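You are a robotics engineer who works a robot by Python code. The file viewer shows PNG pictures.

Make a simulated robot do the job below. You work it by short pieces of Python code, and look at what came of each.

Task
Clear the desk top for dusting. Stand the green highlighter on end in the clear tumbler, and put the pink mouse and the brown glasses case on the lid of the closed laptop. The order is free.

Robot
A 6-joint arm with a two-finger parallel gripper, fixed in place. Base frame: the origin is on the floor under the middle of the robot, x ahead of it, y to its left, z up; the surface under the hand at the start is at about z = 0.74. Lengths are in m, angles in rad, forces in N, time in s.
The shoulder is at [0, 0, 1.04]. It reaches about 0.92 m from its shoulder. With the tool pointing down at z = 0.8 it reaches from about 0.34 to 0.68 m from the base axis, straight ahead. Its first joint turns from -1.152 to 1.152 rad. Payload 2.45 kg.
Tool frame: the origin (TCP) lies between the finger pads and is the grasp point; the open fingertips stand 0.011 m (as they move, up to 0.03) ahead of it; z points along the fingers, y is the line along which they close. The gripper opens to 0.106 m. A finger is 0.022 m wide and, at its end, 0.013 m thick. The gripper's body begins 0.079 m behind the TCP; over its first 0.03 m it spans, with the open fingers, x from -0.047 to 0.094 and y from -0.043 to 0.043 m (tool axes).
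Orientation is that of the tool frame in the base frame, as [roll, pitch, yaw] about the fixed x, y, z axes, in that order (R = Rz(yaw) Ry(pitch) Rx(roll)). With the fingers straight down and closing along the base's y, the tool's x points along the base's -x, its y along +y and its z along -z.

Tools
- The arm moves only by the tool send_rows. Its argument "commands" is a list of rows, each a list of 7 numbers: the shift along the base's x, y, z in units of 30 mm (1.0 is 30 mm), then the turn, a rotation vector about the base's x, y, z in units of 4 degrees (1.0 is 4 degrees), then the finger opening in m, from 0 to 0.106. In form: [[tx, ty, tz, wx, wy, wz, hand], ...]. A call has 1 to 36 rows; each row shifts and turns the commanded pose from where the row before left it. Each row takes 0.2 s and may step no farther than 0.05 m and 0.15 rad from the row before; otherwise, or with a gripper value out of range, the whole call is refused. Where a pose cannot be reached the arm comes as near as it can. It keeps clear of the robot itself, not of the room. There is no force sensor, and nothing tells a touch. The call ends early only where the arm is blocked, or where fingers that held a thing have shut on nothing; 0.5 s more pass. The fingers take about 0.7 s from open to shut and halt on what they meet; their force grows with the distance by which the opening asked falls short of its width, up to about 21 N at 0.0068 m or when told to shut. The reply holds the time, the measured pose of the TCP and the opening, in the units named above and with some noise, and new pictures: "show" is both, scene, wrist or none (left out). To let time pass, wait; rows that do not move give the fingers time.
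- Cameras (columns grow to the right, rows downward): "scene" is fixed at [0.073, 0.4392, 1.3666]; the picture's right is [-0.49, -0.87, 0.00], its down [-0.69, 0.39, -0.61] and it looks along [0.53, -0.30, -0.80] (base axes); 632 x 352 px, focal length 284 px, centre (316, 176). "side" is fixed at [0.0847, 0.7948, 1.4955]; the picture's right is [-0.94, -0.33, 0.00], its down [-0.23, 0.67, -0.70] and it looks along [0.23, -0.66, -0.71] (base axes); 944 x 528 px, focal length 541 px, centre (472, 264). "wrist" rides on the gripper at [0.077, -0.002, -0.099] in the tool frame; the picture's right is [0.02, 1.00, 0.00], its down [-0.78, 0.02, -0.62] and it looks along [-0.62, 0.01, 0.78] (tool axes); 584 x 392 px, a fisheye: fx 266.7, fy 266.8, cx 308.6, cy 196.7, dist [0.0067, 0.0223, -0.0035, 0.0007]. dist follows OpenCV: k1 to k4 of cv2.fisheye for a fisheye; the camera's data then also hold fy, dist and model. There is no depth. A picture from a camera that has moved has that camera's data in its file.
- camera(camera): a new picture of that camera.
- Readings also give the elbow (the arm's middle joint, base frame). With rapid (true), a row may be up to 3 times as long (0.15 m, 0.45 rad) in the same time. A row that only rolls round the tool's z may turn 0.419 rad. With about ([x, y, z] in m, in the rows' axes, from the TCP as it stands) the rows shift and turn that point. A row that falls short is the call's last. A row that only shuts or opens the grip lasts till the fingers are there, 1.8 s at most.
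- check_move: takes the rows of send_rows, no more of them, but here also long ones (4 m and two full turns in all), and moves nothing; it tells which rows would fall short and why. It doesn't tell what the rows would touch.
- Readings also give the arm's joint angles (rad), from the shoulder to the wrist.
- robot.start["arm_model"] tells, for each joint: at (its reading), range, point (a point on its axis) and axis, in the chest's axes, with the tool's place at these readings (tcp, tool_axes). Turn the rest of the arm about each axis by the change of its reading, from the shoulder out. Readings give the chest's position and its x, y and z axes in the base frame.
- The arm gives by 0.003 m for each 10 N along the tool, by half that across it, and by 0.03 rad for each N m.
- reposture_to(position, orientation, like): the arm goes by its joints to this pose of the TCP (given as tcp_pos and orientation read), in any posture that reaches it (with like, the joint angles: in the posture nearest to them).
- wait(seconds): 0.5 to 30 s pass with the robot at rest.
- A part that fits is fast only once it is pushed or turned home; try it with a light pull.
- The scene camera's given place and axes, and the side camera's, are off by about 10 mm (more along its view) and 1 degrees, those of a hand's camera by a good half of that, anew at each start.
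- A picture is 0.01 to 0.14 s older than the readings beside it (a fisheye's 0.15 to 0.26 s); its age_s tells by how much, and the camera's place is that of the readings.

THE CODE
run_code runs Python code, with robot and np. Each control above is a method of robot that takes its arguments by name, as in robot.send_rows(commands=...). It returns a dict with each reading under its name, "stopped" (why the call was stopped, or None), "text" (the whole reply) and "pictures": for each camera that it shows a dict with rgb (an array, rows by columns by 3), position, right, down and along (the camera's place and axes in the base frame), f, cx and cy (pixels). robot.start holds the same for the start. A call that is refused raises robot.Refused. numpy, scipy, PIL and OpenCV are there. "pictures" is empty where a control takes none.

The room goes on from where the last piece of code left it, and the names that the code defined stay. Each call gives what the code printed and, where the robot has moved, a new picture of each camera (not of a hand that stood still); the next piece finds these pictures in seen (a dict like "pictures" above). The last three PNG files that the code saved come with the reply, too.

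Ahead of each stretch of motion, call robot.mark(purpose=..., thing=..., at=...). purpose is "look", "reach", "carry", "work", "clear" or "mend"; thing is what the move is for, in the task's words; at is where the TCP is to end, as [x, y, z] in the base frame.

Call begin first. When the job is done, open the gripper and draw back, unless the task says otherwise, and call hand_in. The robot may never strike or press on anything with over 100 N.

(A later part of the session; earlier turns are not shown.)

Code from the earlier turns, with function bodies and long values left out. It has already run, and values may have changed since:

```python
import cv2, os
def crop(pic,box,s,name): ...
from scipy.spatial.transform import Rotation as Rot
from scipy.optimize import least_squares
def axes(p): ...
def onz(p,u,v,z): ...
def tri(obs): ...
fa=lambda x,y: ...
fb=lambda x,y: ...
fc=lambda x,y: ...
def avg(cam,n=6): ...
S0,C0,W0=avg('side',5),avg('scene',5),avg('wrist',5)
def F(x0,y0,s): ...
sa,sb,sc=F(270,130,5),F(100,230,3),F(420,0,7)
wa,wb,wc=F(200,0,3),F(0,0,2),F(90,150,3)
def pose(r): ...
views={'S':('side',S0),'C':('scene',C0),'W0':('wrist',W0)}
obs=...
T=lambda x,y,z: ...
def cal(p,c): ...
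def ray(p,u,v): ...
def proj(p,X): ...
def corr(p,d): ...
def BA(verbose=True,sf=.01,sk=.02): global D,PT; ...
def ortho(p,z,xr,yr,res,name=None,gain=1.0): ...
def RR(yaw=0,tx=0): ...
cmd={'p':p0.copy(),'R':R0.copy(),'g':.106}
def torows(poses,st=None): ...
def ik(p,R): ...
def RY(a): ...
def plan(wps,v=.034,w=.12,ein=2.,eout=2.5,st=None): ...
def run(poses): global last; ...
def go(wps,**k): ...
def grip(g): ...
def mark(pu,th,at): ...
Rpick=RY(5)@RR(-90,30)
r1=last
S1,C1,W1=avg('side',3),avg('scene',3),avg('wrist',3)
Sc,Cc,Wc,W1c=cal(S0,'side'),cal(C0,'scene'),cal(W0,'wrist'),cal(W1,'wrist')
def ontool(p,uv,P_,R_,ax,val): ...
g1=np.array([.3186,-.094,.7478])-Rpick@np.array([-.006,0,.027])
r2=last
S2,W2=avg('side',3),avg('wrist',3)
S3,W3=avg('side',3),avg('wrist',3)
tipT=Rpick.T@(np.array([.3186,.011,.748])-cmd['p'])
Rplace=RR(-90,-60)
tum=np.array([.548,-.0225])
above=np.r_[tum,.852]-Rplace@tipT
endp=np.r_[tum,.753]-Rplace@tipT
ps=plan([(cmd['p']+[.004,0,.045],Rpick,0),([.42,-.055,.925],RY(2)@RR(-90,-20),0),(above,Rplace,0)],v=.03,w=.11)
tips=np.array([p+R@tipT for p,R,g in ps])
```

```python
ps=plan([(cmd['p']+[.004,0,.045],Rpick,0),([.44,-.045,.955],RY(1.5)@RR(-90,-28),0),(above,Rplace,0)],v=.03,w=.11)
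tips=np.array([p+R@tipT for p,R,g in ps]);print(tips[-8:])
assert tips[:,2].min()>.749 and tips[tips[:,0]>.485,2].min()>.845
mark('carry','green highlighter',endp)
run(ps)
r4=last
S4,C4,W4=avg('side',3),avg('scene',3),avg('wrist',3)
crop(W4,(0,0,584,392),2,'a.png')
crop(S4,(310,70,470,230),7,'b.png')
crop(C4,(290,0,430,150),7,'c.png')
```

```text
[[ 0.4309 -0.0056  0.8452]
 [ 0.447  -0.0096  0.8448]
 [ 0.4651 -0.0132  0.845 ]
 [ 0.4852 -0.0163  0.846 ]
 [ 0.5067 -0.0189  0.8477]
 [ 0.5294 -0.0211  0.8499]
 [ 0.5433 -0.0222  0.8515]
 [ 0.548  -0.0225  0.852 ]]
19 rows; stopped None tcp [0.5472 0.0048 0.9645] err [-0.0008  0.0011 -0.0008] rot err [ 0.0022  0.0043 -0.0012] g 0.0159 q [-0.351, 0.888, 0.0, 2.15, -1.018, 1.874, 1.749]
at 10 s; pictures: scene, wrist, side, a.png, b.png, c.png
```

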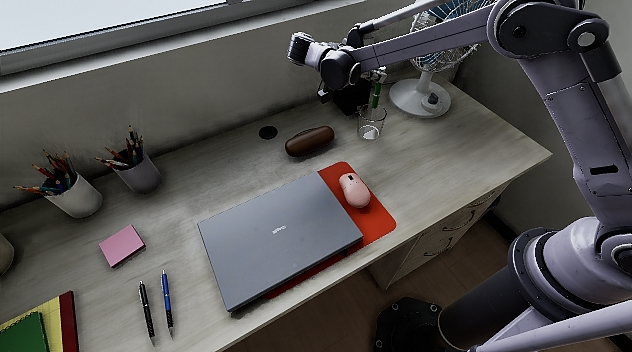

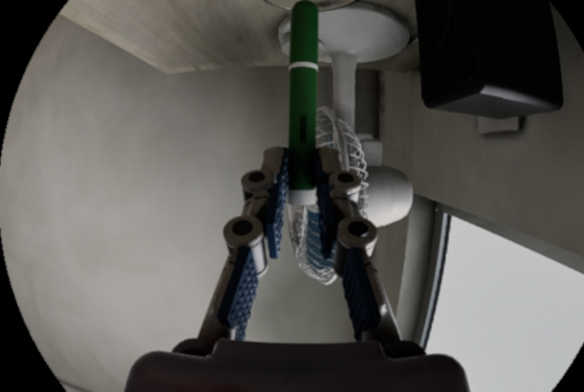

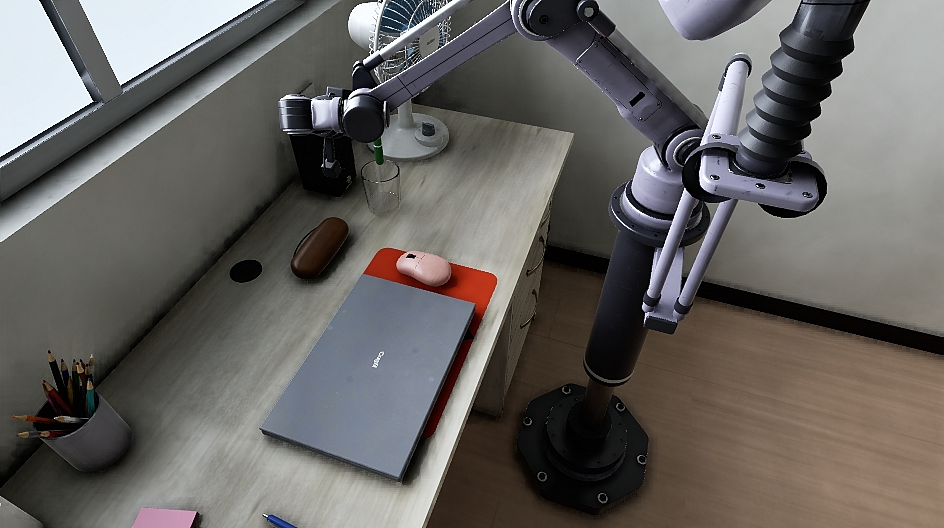

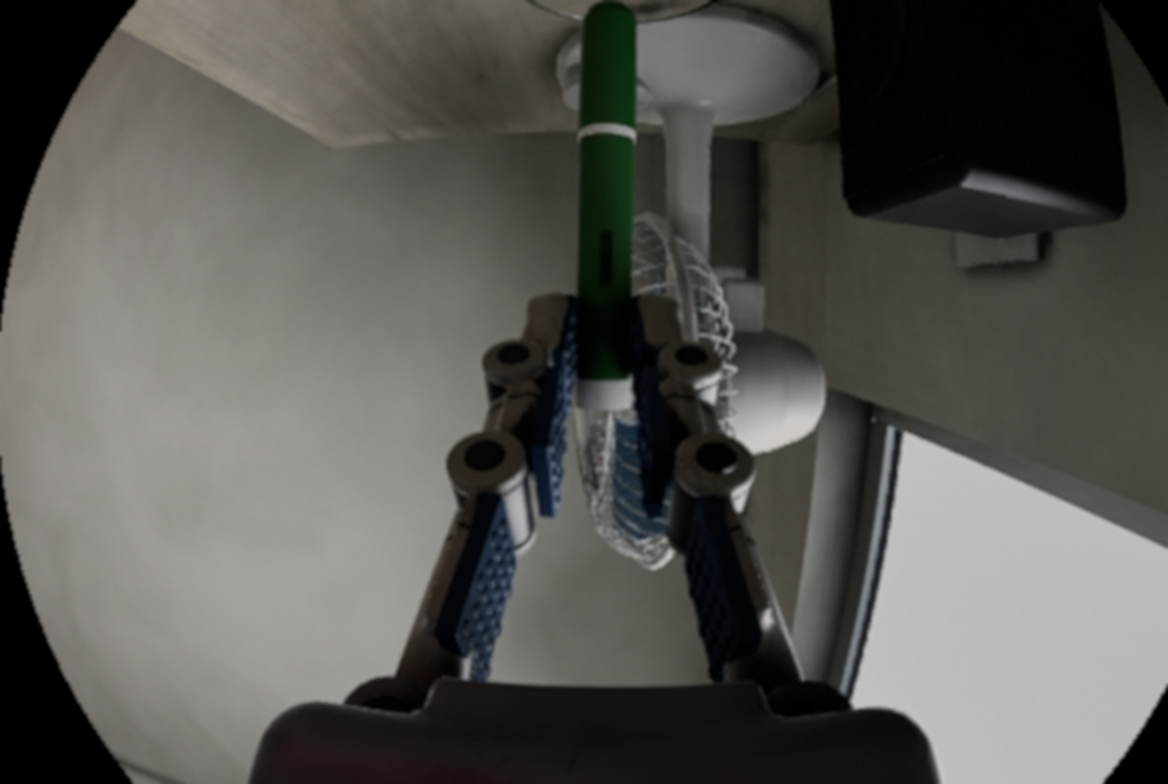

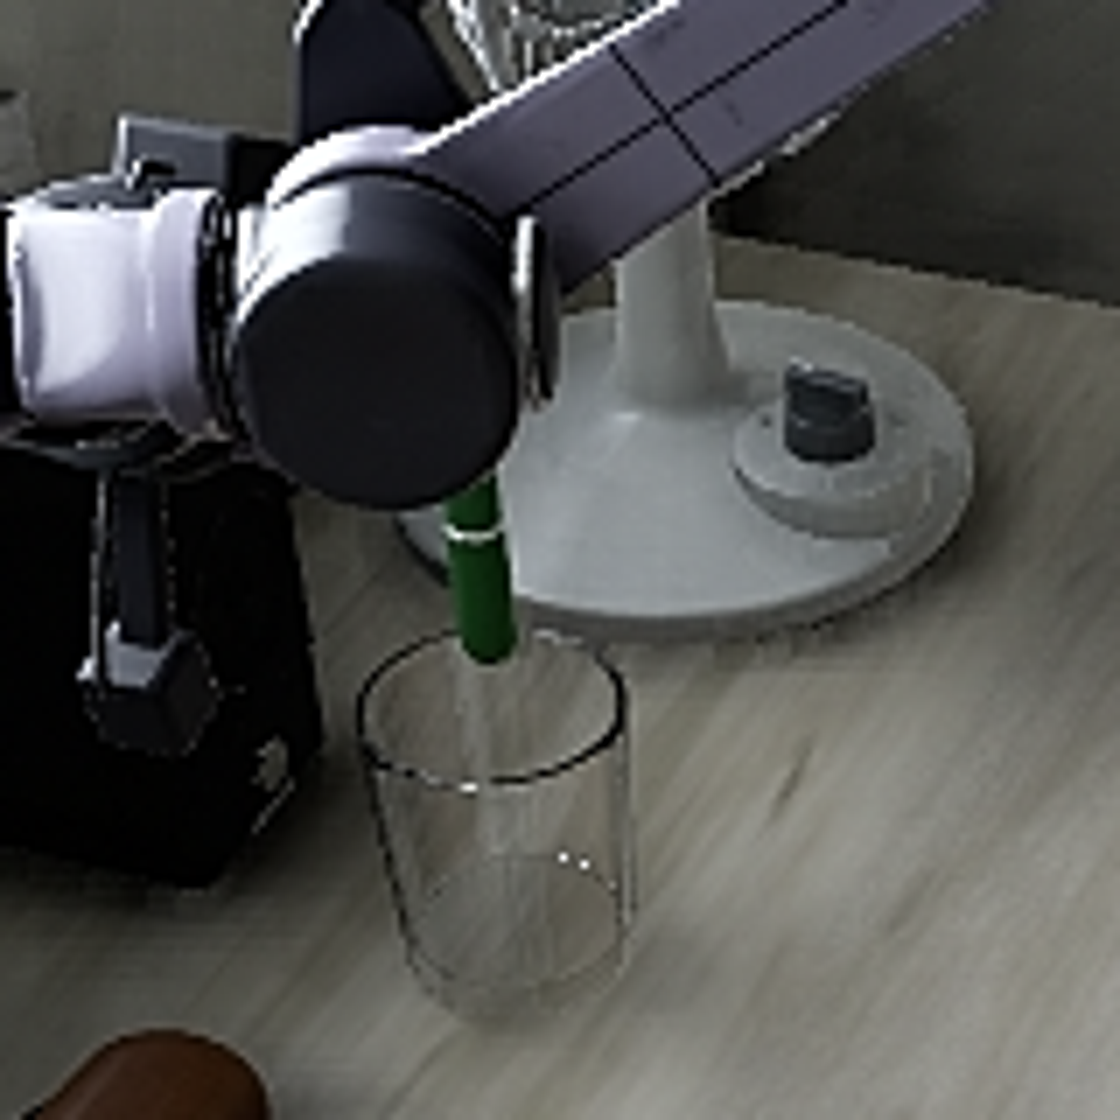

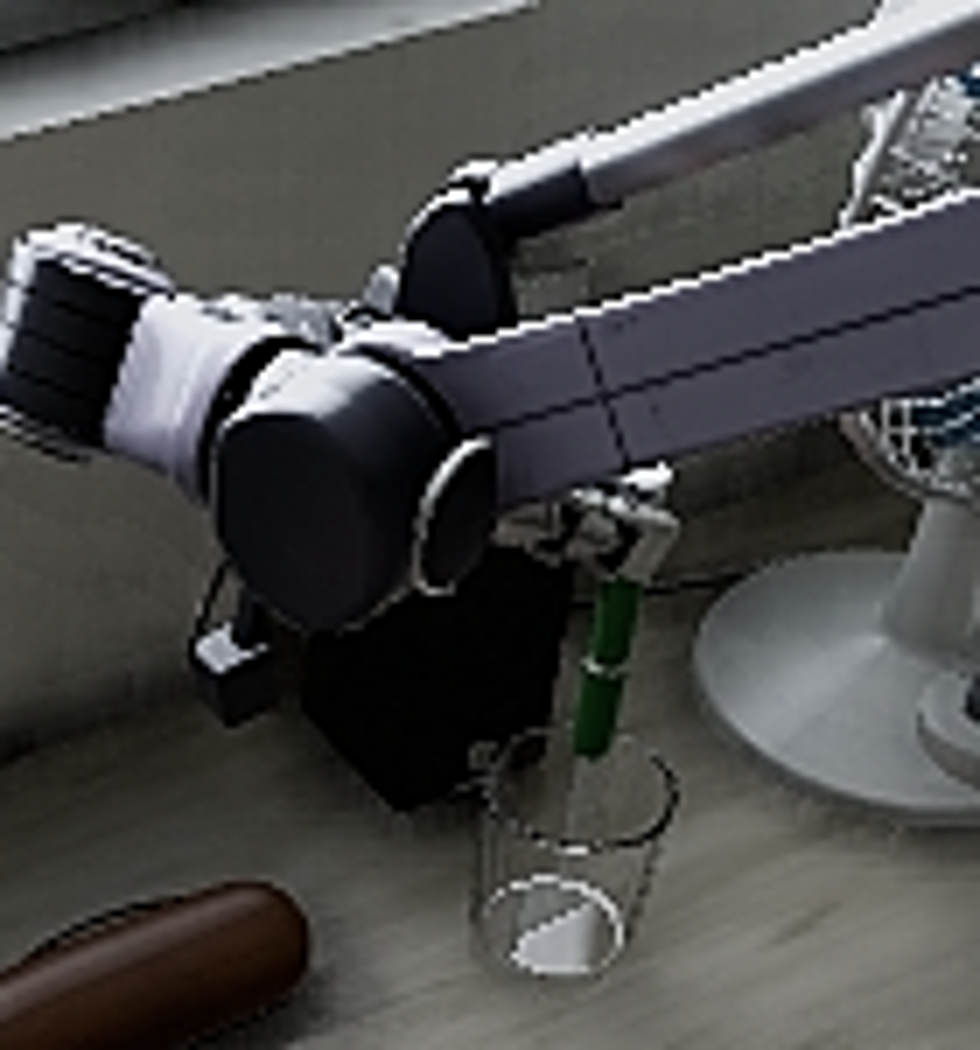

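```python
W4c=cal(W4,'wrist')
st_=F(345,145,13);s4=F(310,70,7);c4=F(290,0,7)
rimpts=[(Sc,st_(*a)) for a in [(213,360),(250,275),(330,218),(560,203),(660,245),(700,330),(660,412),(570,458),(480,476),(310,462),(235,422)]]+[(Wc,wc(*a)) for a in [(566,215),(590,175),(645,161),(700,178),(724,220),(700,262),(645,278),(590,258)]]+[(W4c,wb(*a)) for a in [(535,3),(575,17),(650,20),(705,6)]]+[(Cc,c4(*a)) for a in [(678,793),(650,832),(575,850),(510,833),(487,795),(520,748),(650,752)]]
botpts=[(Sc,st_(*a)) for a in [(590,617),(630,630),(685,668),(640,810),(560,845),(390,848),(330,800),(335,700),(370,655),(460,612)]]+[(Wc,wc(*a)) for a in [(645,75),(585,120),(703,120),(602,89),(688,91)]]+[(W1c,wb(*a)) for a in [(1125,112),(1148,155),(1153,195)]]+[(Cc,c4(*a)) for a in [(555,878),(600,893),(622,930),(600,963),(560,971),(490,908)]]
def fitc(pts,x0):
    def res(x):
        return [(np.linalg.norm(onz(p,*uv,x[2])[:2]-x[:2])-x[3])*1000 for p,uv in pts]
    o=least_squares(res,x0,loss='soft_l1');print(o.x,np.round(o.fun,1));return o.x
rim=fitc(rimpts,[.548,-.022,.827,.037]);bot=fitc(botpts,[.548,-.022,.75,.03])
print('tip',tri([(Sc,*s4(490,648)),(Cc,*c4(590,746)),(W4c,*wb(610,12))]))
print('ring',tri([(Sc,*s4(474,527)),(Cc,*c4(605,662)),(W4c,*wb(607,135))]))
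print('deskcorner',tri([(Sc,*obs['deskcorner']['S']),(Cc,*obs['deskcorner']['C']),(Wc,*obs['deskcorner']['W0']),(W4c,*wb(333,149))]))
```

```text
[ 0.5485 -0.0215  0.8303  0.0389] [-0.2 -0.6  0.4 -1.6 -1.2 -1.2  0.4 -0.3 -0.8  0.3  1.3 -0.3  1.   0.1 -1.1 -1.8 -0.5  0.6 -1.4  1.2  3.9  6.1  6.6  0.4 -0.8  1.9  4.9  0.8 -6.8
 -1.9]
[ 0.5503 -0.023   0.7485  0.0318] [ 0.3  0.3  0.5 -0.4 -0.   2.7  1.2 -0.9  0.5  1.9  0.1  1.3  0.9  0.5  0.3  0.8 -1.7 -1.2 -0.6 -0.2 -1.3 -2.4 -3.7 -2.9]
tip (array([ 0.5482, -0.0228,  0.8504]), [array([-0.3, -0.5]), array([ 0.2, -0.3]), array([-1.3, -3.2])])
ring (array([ 0.5471, -0.0203,  0.8933]), [array([-0.5, -0.7]), array([ 0.1, -0.7]), array([-3.2, -4.8])])
deskcorner (array([ 0.2199, -0.4443,  0.7427]), [array([-0.3, -0.9]), array([-0.6, -0.7]), array([ 1.2, -4.6]), array([1.5, 0. ])])
at 10 s; pictures: none, as the robot has not moved
```

```python
endp=np.array([.549,-.023,.7512])-Rplace@tipT
mark('carry','green highlighter',endp)
go([(endp,Rplace,0)],v=.024,ein=1.5,eout=4)
r5=last
S5,C5,W5=avg('side',3),avg('scene',3),avg('wrist',3)
crop(W5,(180,0,430,230),5,'a.png')
crop(S5,(330,110,440,230),9,'b.png')
crop(C5,(330,70,410,150),12,'c.png')
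```

```text
7 rows; stopped None tcp [0.5501 0.0036 0.8655] err [0.0011 0.0004 0.001 ] rot err [-0.0008  0.0043 -0.0002] g 0.0159 q [-0.347, 1.105, 0.0, 2.346, -1.021, 1.871, 1.745]
at 12 s; pictures: scene, wrist, side, a.png, b.png, c.png
```

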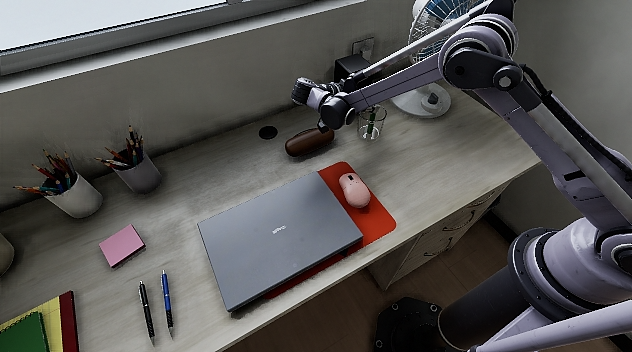

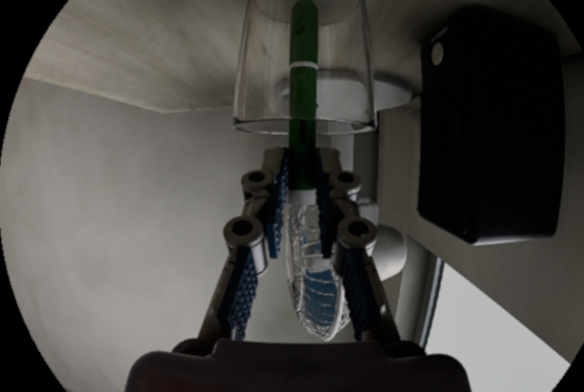

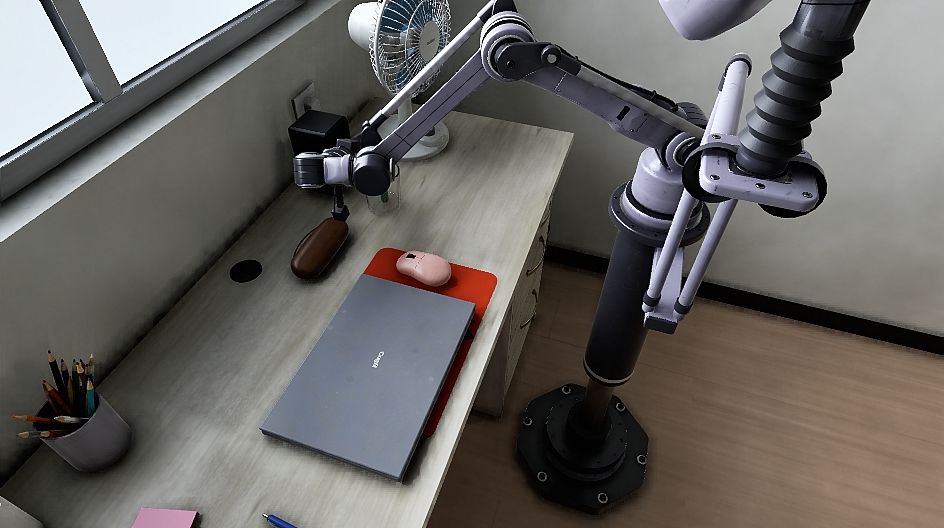

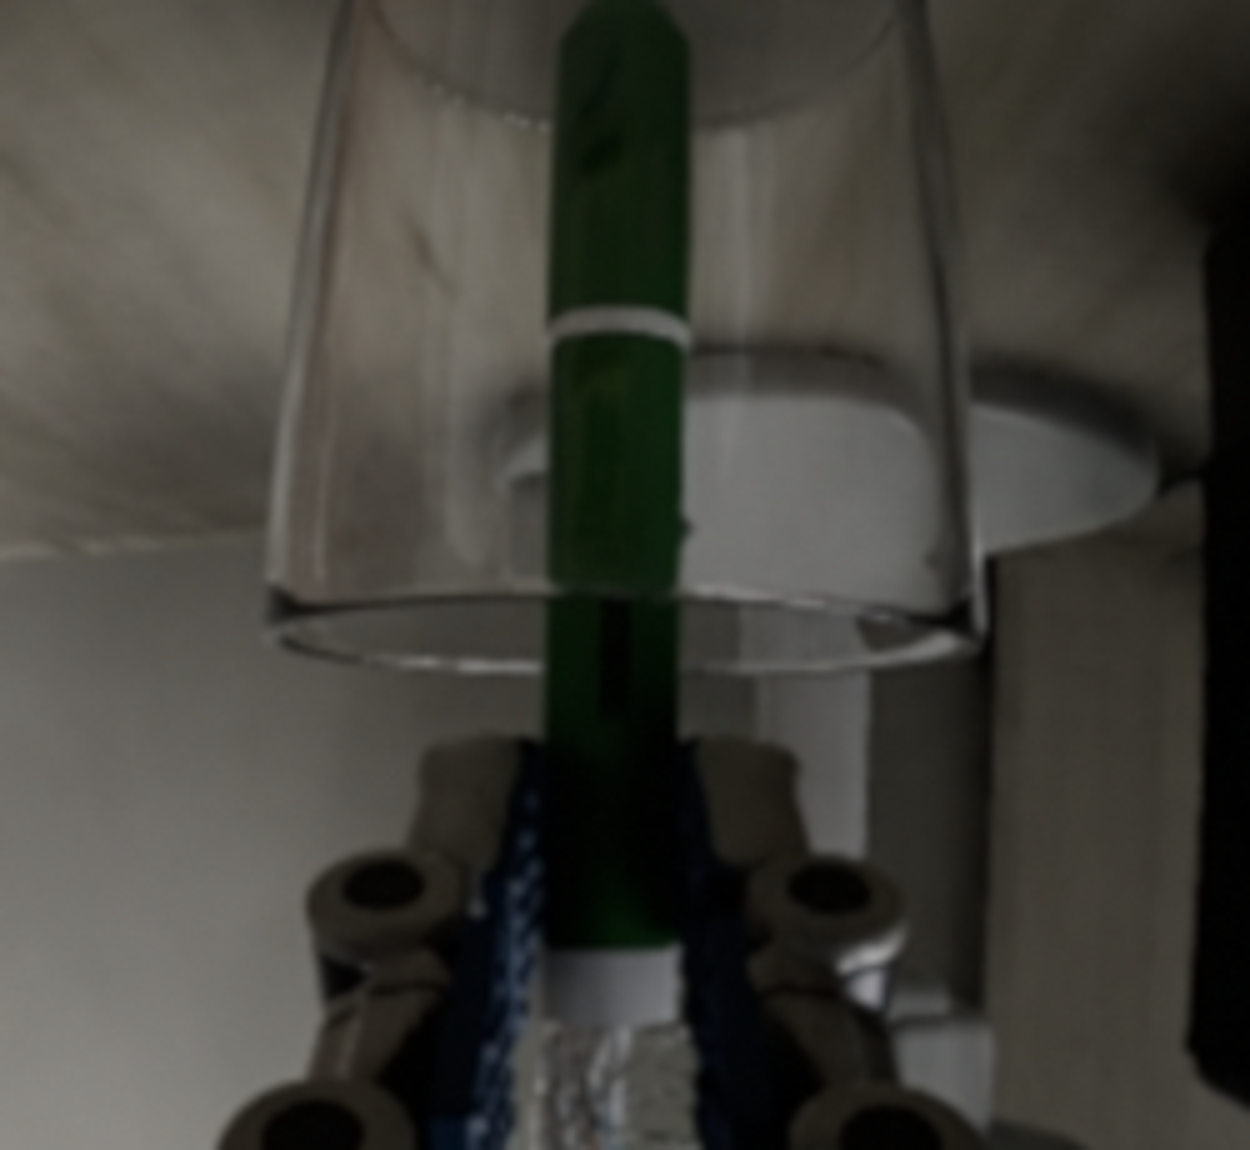

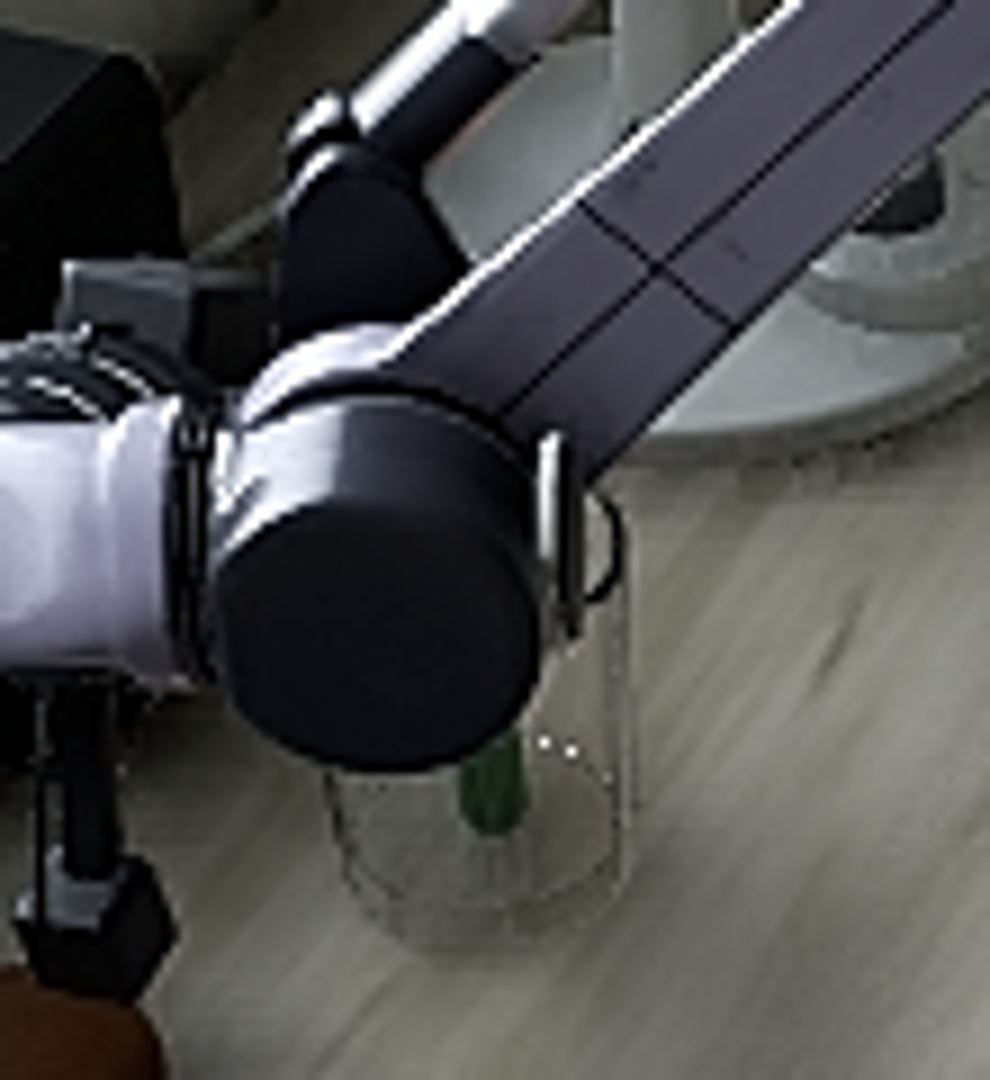

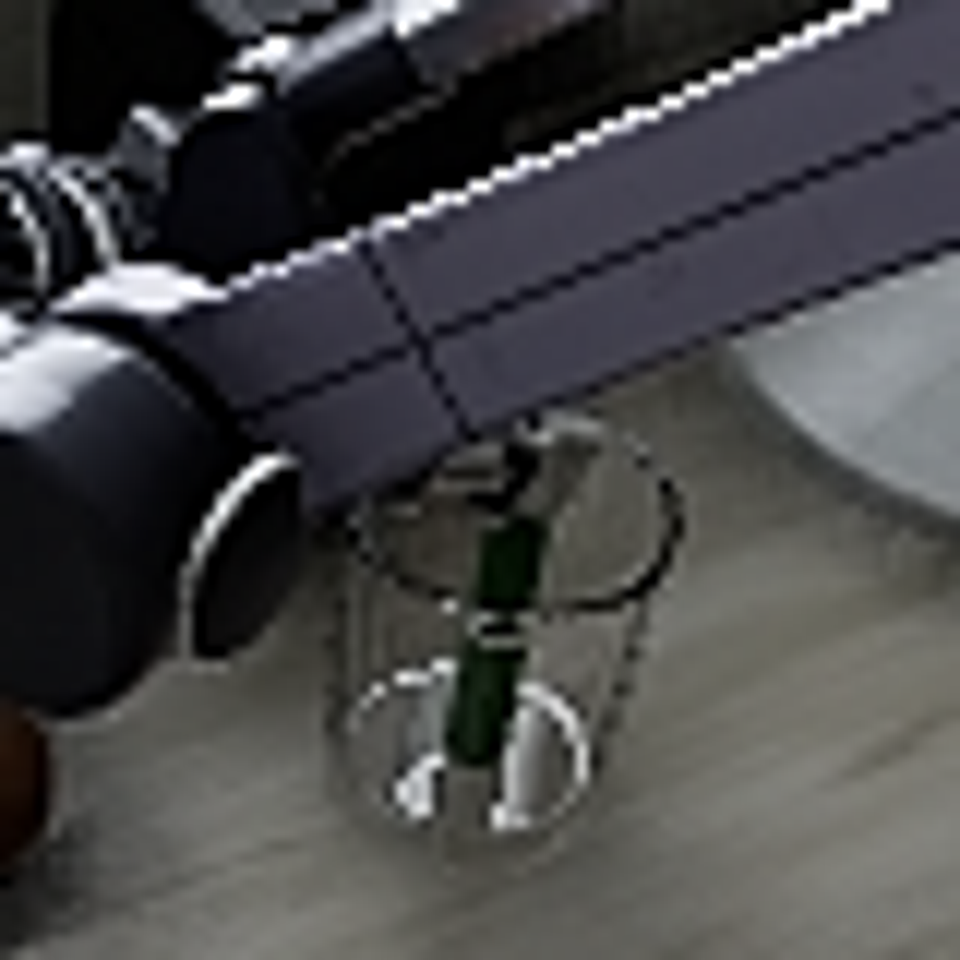

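```python
back=cmd['p']+np.array([.004,.055,.04])
mark('clear','green highlighter',back)
ps=[(cmd['p'],Rplace,.045)]+plan([(back,Rplace,.06)],v=.026,st={'p':cmd['p'],'R':Rplace,'g':.045},eout=1.5)
run(ps)
def ell(x,n1=40,n2=80):
    cx,cy,yaw,a,b,h,e1,e2=x[:8]
    th,ph=np.meshgrid(np.linspace(-np.pi/2,np.pi/2,n1),np.linspace(0,2*np.pi,n2))
    f=lambda v,e:np.sign(v)*np.abs(v)**e
    X=a*f(np.cos(th),e1)*f(np.cos(ph),e2);Y=b*f(np.cos(th),e1*.6)*f(np.sin(ph),e2);Z=.74+h/2+h/2*f(np.sin(th),e1)
    return np.c_[(cx+X*np.cos(yaw)-Y*np.sin(yaw)).ravel(),(cy+X*np.sin(yaw)+Y*np.cos(yaw)).ravel(),Z.ravel()]
se,ce=F(280,205,12),F(275,110,16)
sil=[(Sc,[se(*a) for a in [(640,143),(540,177),(450,265),(320,420),(200,570),(130,700),(160,810),(240,870),(340,888),(440,862),(560,720),(700,545),(810,370),(827,290),(800,215),(730,165)]]),
(Cc,[ce(*a) for a in [(160,580),(200,495),(290,440),(680,285),(800,253),(890,280),(945,370),(935,460),(850,540),(700,605),(500,710),(350,750),(240,725),(185,660)]]),
(Wc,[wc(*a) for a in [(812,200),(822,228),(850,245),(825,170),(860,155),(910,155)]])]
def res(x):
    Y=ell(x);r=[]
    for p,pts in sil:
        H=cv2.convexHull(proj(p,Y).astype(np.float32))
        r+=[cv2.pointPolygonTest(H,(float(u),float(v)),True) for u,v in pts]
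    return np.array(r)
x0=np.array([.594,.16,0,.029,.077,.04,.7,.5]);sc8=np.array([.01,.01,.1,.01,.01,.01,.3,.3])
o=least_squares(lambda y:res(x0+(y-1)*sc8),np.ones(8),diff_step=.01,loss='soft_l1');case=x0+(o.x-1)*sc8;print(case,np.round(o.fun,1))
```

```text
6 rows; stopped None tcp [0.5539 0.0582 0.9045] err [ 0.0009  0.     -0.    ] rot err [-0.0008  0.0013 -0.001 ] g 0.0589 q [-0.429, 1.086, 0.0, 2.197, -1.005, 1.941, 1.794]
[0.5974 0.1581 0.0175 0.0292 0.0777 0.0396 0.5798 0.5133] [-0.3  0.1  0.3  0.1 -0.2 -0.7  0.3 -0.3  0.1 -0.4  0.5 -0.4 -0.4 -0.5  0.3 -0.1  0.1  0.1  0.1  0.4  0.2 -0.1  0.5  0.4 -0.2  0.1 -1.1 -0.5  0.2
  0.1 -1.1  0.5 -0.5  0.4  0.4  1.5]
at 14 s; pictures: scene, wrist, side
```

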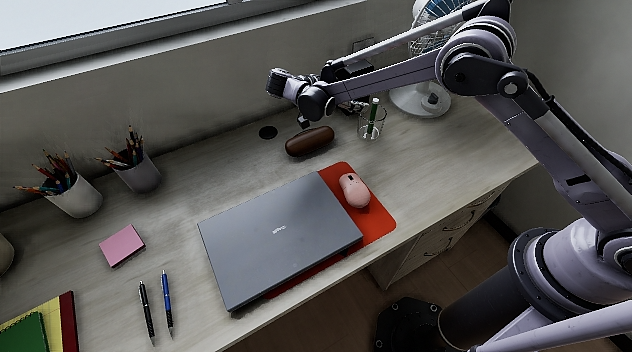

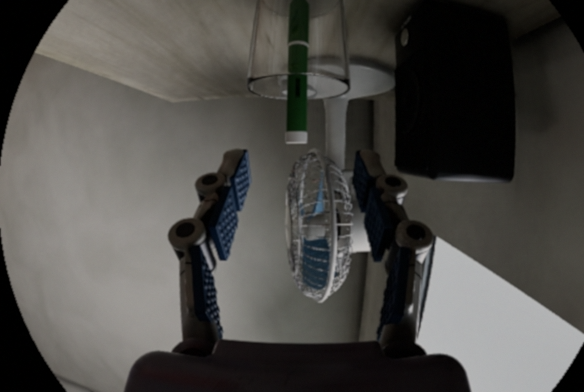

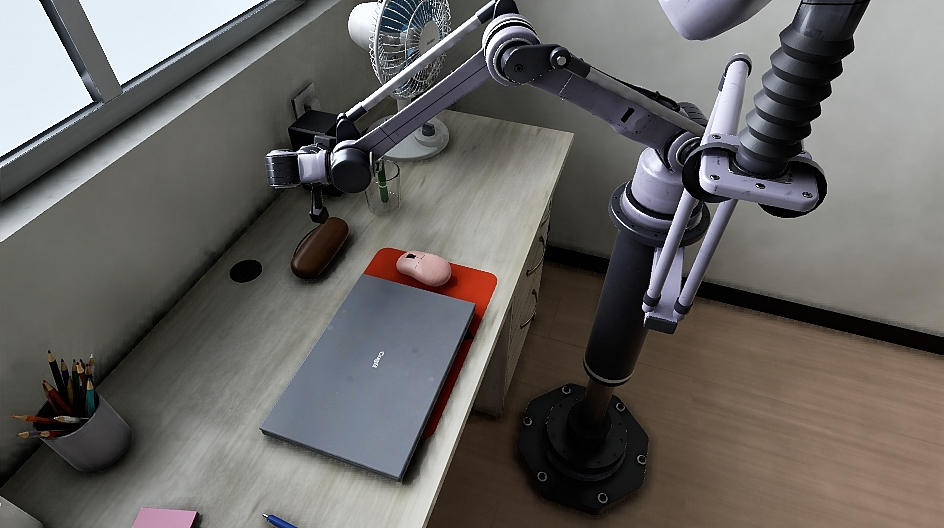

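```python
Rcase=RR(-89.5)
g2=np.array([.598,.158,.772])
mark('reach','brown glasses case',g2)
go([([.587,.135,.885],RR(-89.7,-18),.095),([.599,.158,.83],Rcase,.104)],ein=1.5)
r6=last
S6,C6,W6=avg('side',3),avg('scene',3),avg('wrist',3)
crop(W6,(0,0,584,392),2,'a.png')
W6c=cal(W6,'wrist')
ortho(W6c,.76,(.5,.7),(.05,.29),.00025,'b.png',1.7);
```

```text
11 rows; stopped None tcp [0.6003 0.1592 0.8288] err [ 0.0013  0.0012 -0.0012] rot err [-0.004   0.0026  0.0015] g 0.1039 q [-0.26, 1.047, 0.0, 2.08, -0.003, 1.574, 1.819]
at 16 s; pictures: scene, wrist, side, a.png, b.png
```

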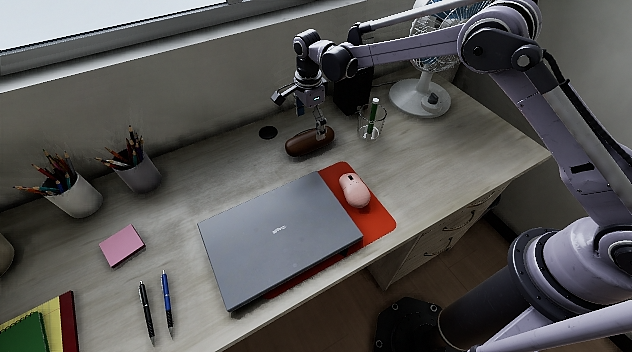

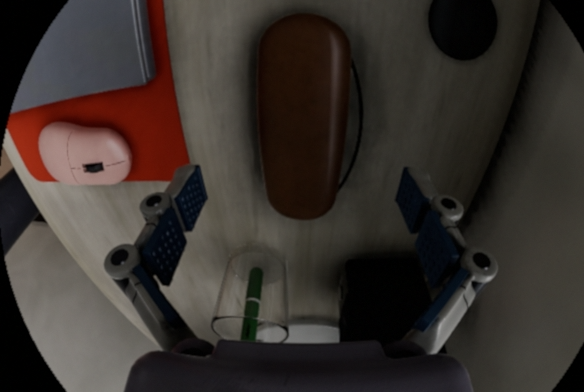

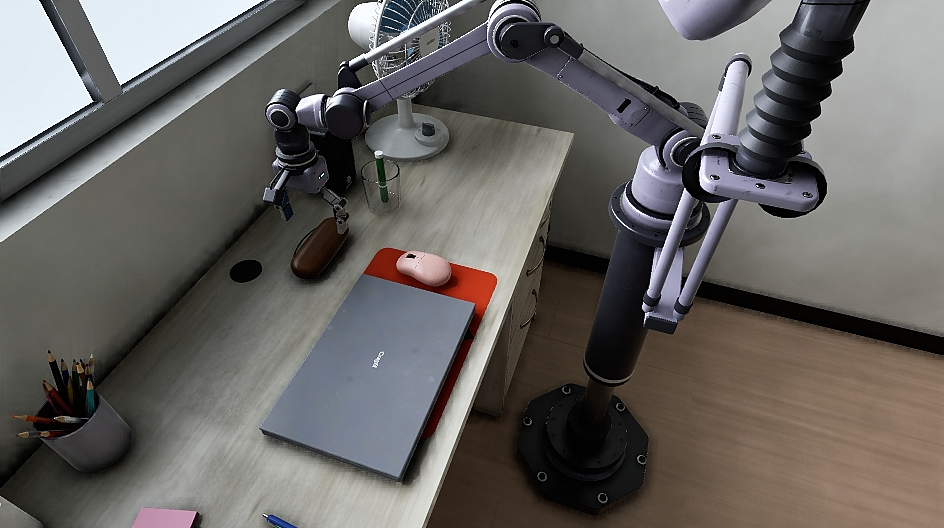

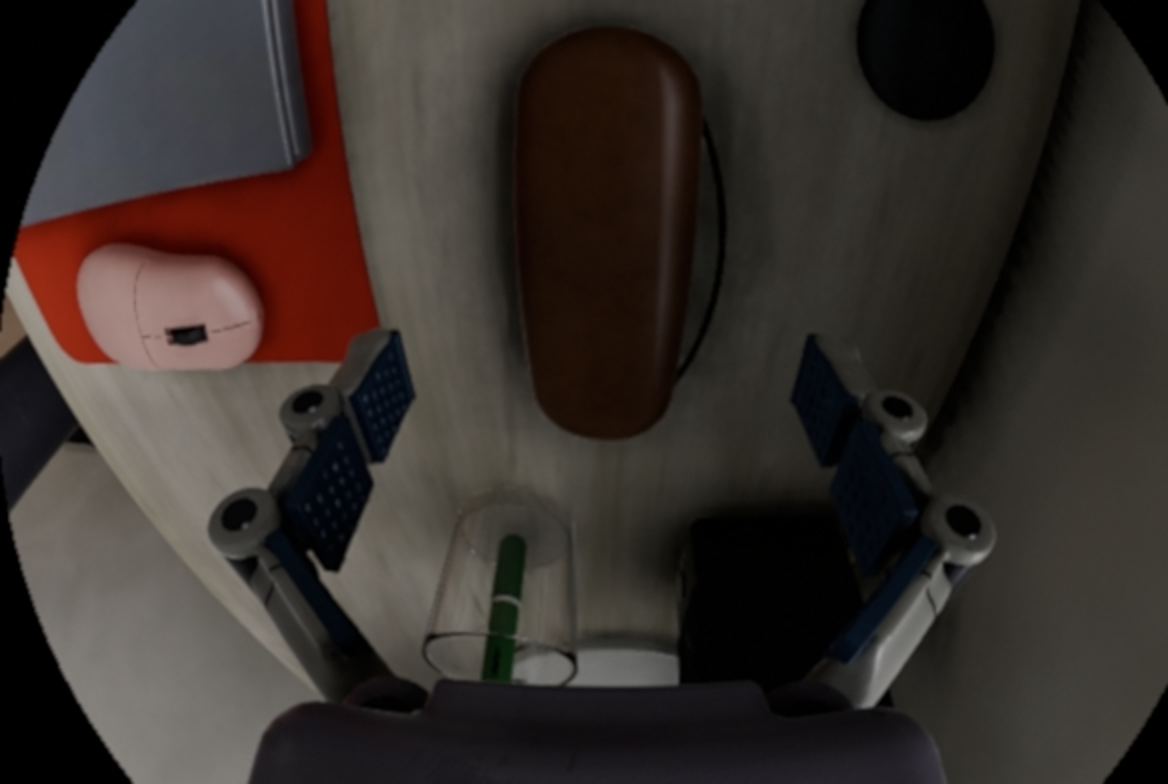

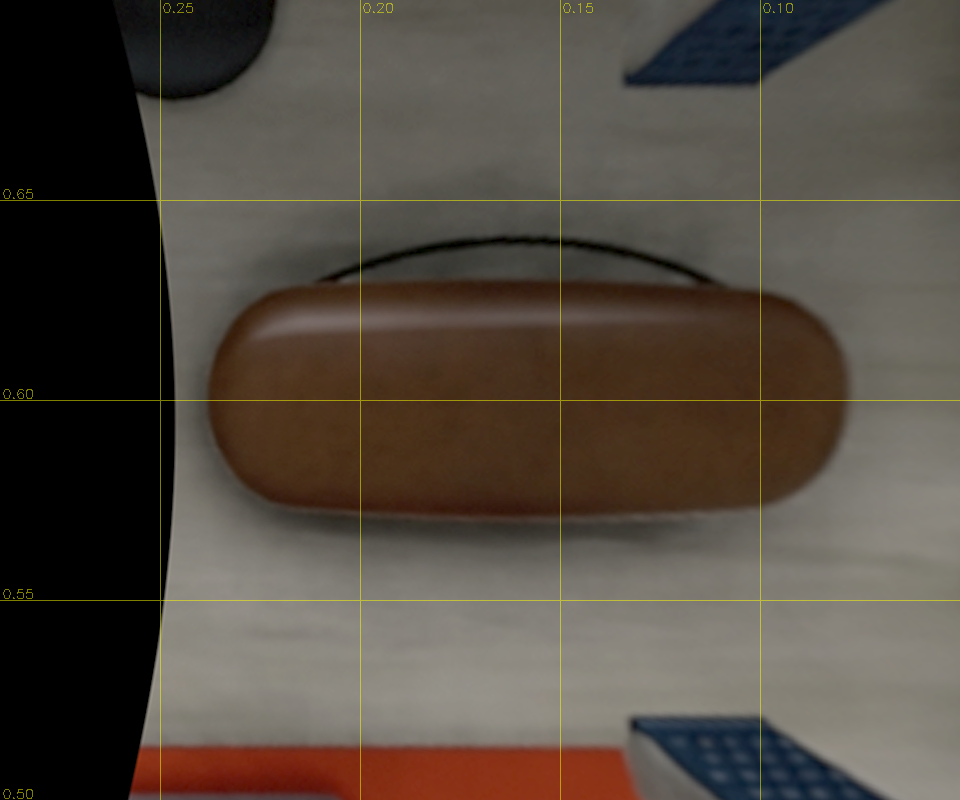

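```python
Rcase=RR(-90)
g2=np.array([.5985,.159,.7745])
mark('reach','brown glasses case',g2)
ps=plan([(g2,Rcase,.1)],v=.022,ein=1)
run(ps+[(g2,Rcase,.04)])
r7=last
S7,W7=avg('side',3),avg('wrist',3)
crop(W7,(0,0,584,392),2,'a.png')
crop(S7,(250,170,380,300),8,'b.png')
```

```text
6 rows; stopped None tcp [0.6006 0.159  0.7749] err [0.0021 0.     0.0004] rot err [ 0.     -0.0006  0.0022] g 0.0696 q [-0.258, 1.152, 0.0, 2.185, 0.0, 1.571, 1.827]
at 19 s; pictures: scene, wrist, side, a.png, b.png
```

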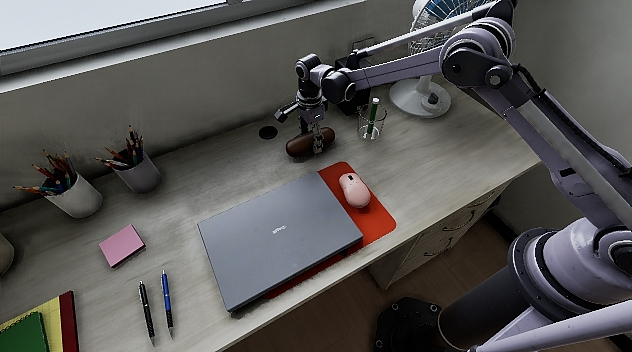

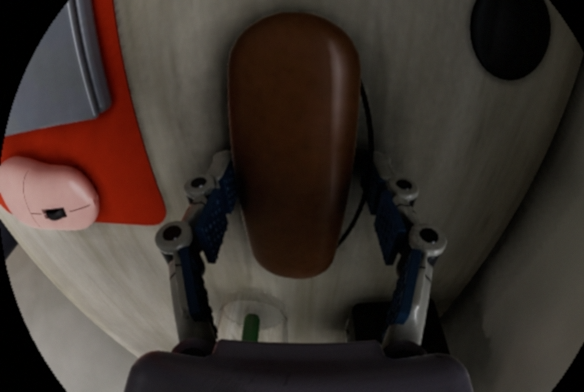

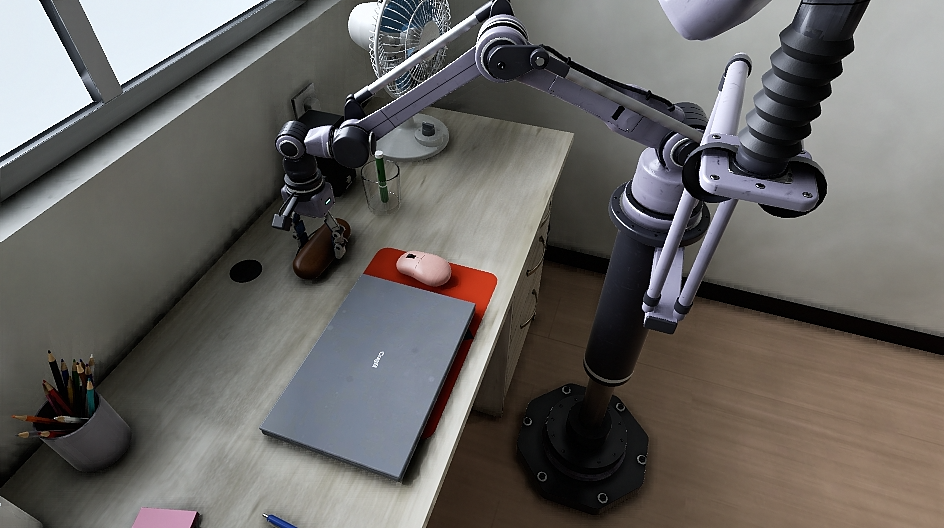

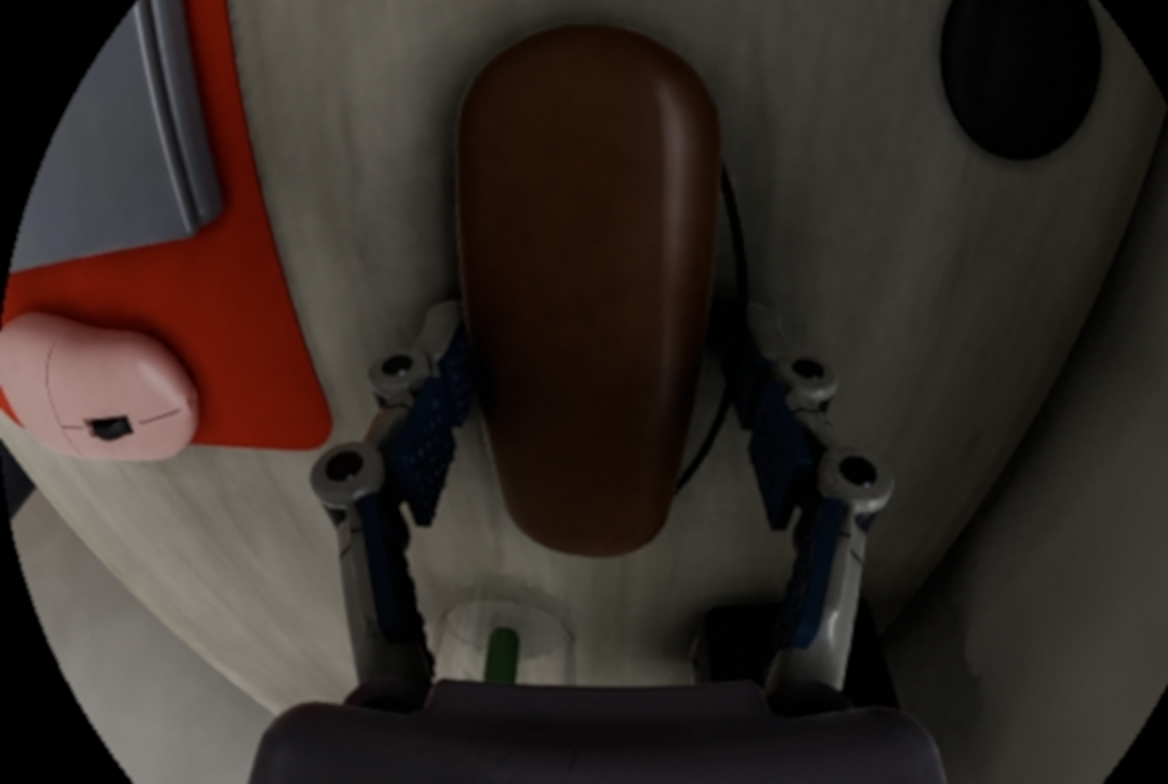

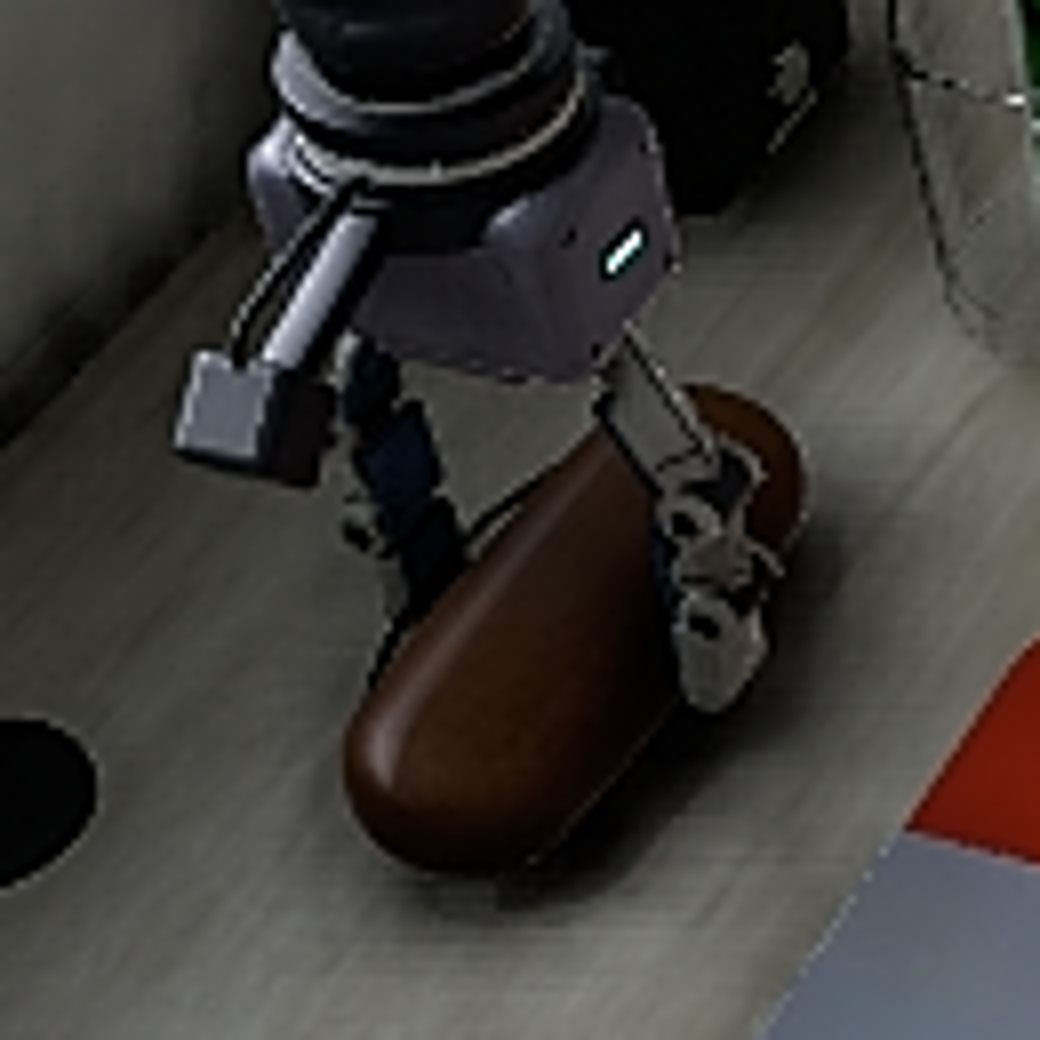

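```python
W7c=cal(W7,'wrist')
views['W6']=('wrist',W6);views['W7']=('wrist',W7);views['W4']=('wrist',W4)
obs['wheel'].update(W6=wb(187,335),W7=wb(110,428))
obs['deskcorner'].update(W4=wb(333,149))
print(tri([(Sc,*obs['lapFR']['S']),(Cc,*obs['lapFR']['C']),(Wc,*obs['lapFR']['W0']),(W6c,*wb(290,170)),(W7c,*wb(192,237))]))
print(tri([(cal(views[v][1],views[v][0]),*uv) for v,uv in obs['wheel'].items()]))
hp=[(W6c,wb(*a)) for a in [(857,40),(875,95),(925,121),(975,100),(996,45)]]+[(W7c,wb(*a)) for a in [(940,55),(960,125),(1018,160),(1080,125),(1102,60)]]+[(Sc,sb(*a)) for a in [(389,130),(430,158),(487,116),(447,89)]]
fitc(hp,[.71,.25,.742,.03])
for p,n in [(W6c,'a.png'),(Wc,'b.png'),(Sc,'c.png')]: ortho(p,.743,(.24,.56),(.05,.29),.0004,n,1.4)
```

```text
(array([0.4879, 0.1982, 0.7595]), [array([-1.,  1.]), array([-0.4,  0.2]), array([-0.6, -0. ]), array([-1.6,  2.7]), array([-1. ,  1.9])])
(array([0.4173, 0.1367, 0.7713]), [array([-0.6,  1.2]), array([-0.2,  0.4]), array([0.3, 0.2]), array([-0.8,  3.7]), array([0.9, 0.6])])
[0.7114 0.2491 0.7427 0.03  ] [-0.9  0.3 -0.1 -0.5 -0.4 -1.4 -0.1  0.6  0.8  1.1 -2.   1.3  1.4 -0.4]
at 19 s; pictures: a.png, b.png, c.png
```

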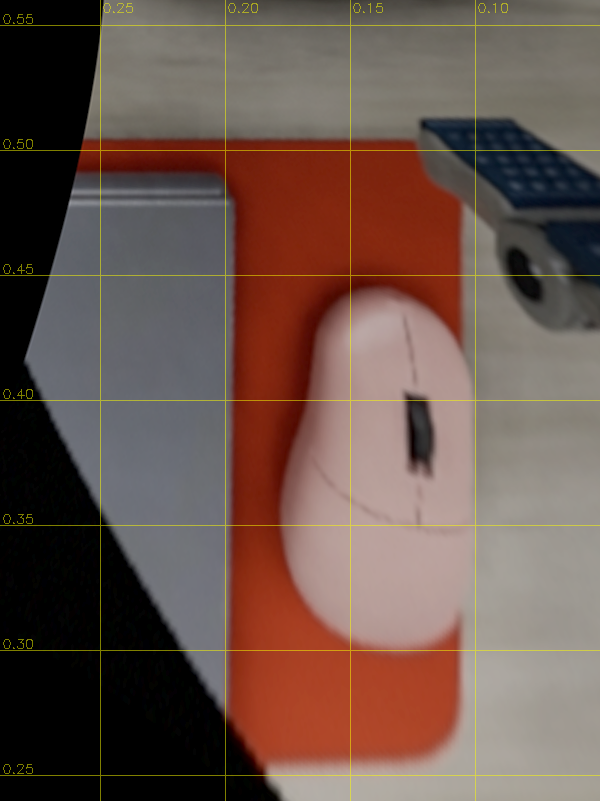

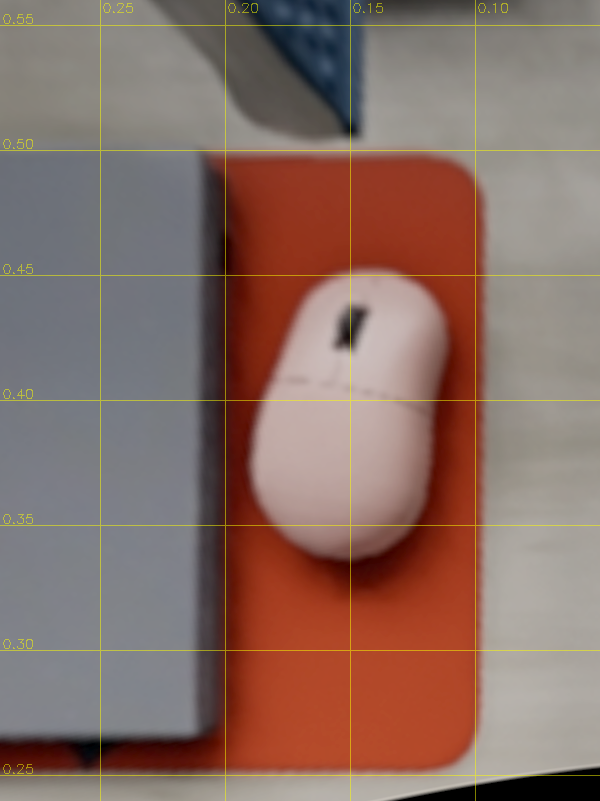

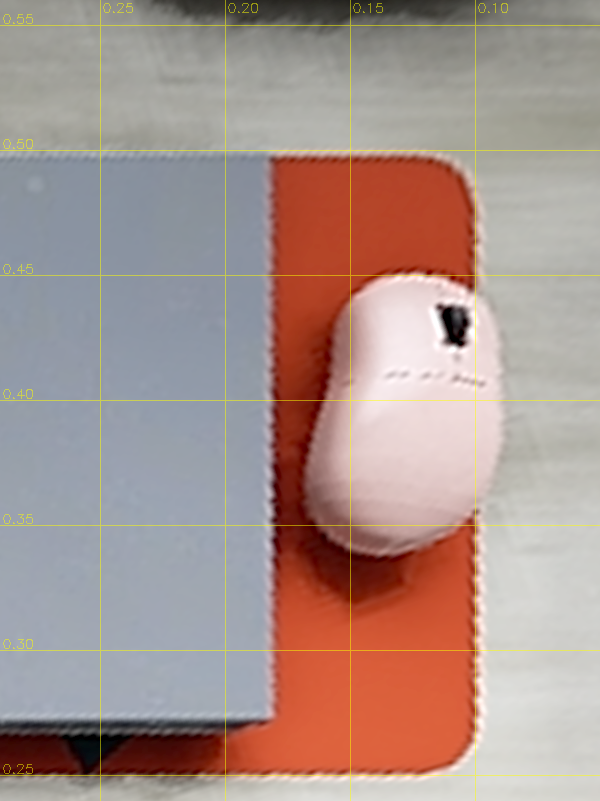

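```python
e2=np.array([.425,.39,g2[2]+.0228])
mark('carry','brown glasses case',e2)
go([(g2+[-.003,.004,.035],Rcase,.04),([.512,.275,.848],Rcase,.04),(e2+[.002,-.003,.025],Rcase,.04),(e2,Rcase,.04)],v=.03,ein=3,eout=5)
r8=last
S8,C8,W8=avg('side',3),avg('scene',3),avg('wrist',3)
crop(W8,(0,0,584,392),2,'a.png')
crop(S8,(240,250,440,430),6,'b.png')
crop(C8,(190,150,330,260),8,'c.png')
```

```text
16 rows; stopped None tcp [0.4259 0.3895 0.7978] err [ 0.0009 -0.0005  0.0005] rot err [ 0.     -0.0006  0.0022] g 0.0696 q [-0.74, 0.983, 0.0, 2.286, 0.0, 1.571, 2.311]
at 22 s; pictures: scene, wrist, side, a.png, b.png, c.png
```

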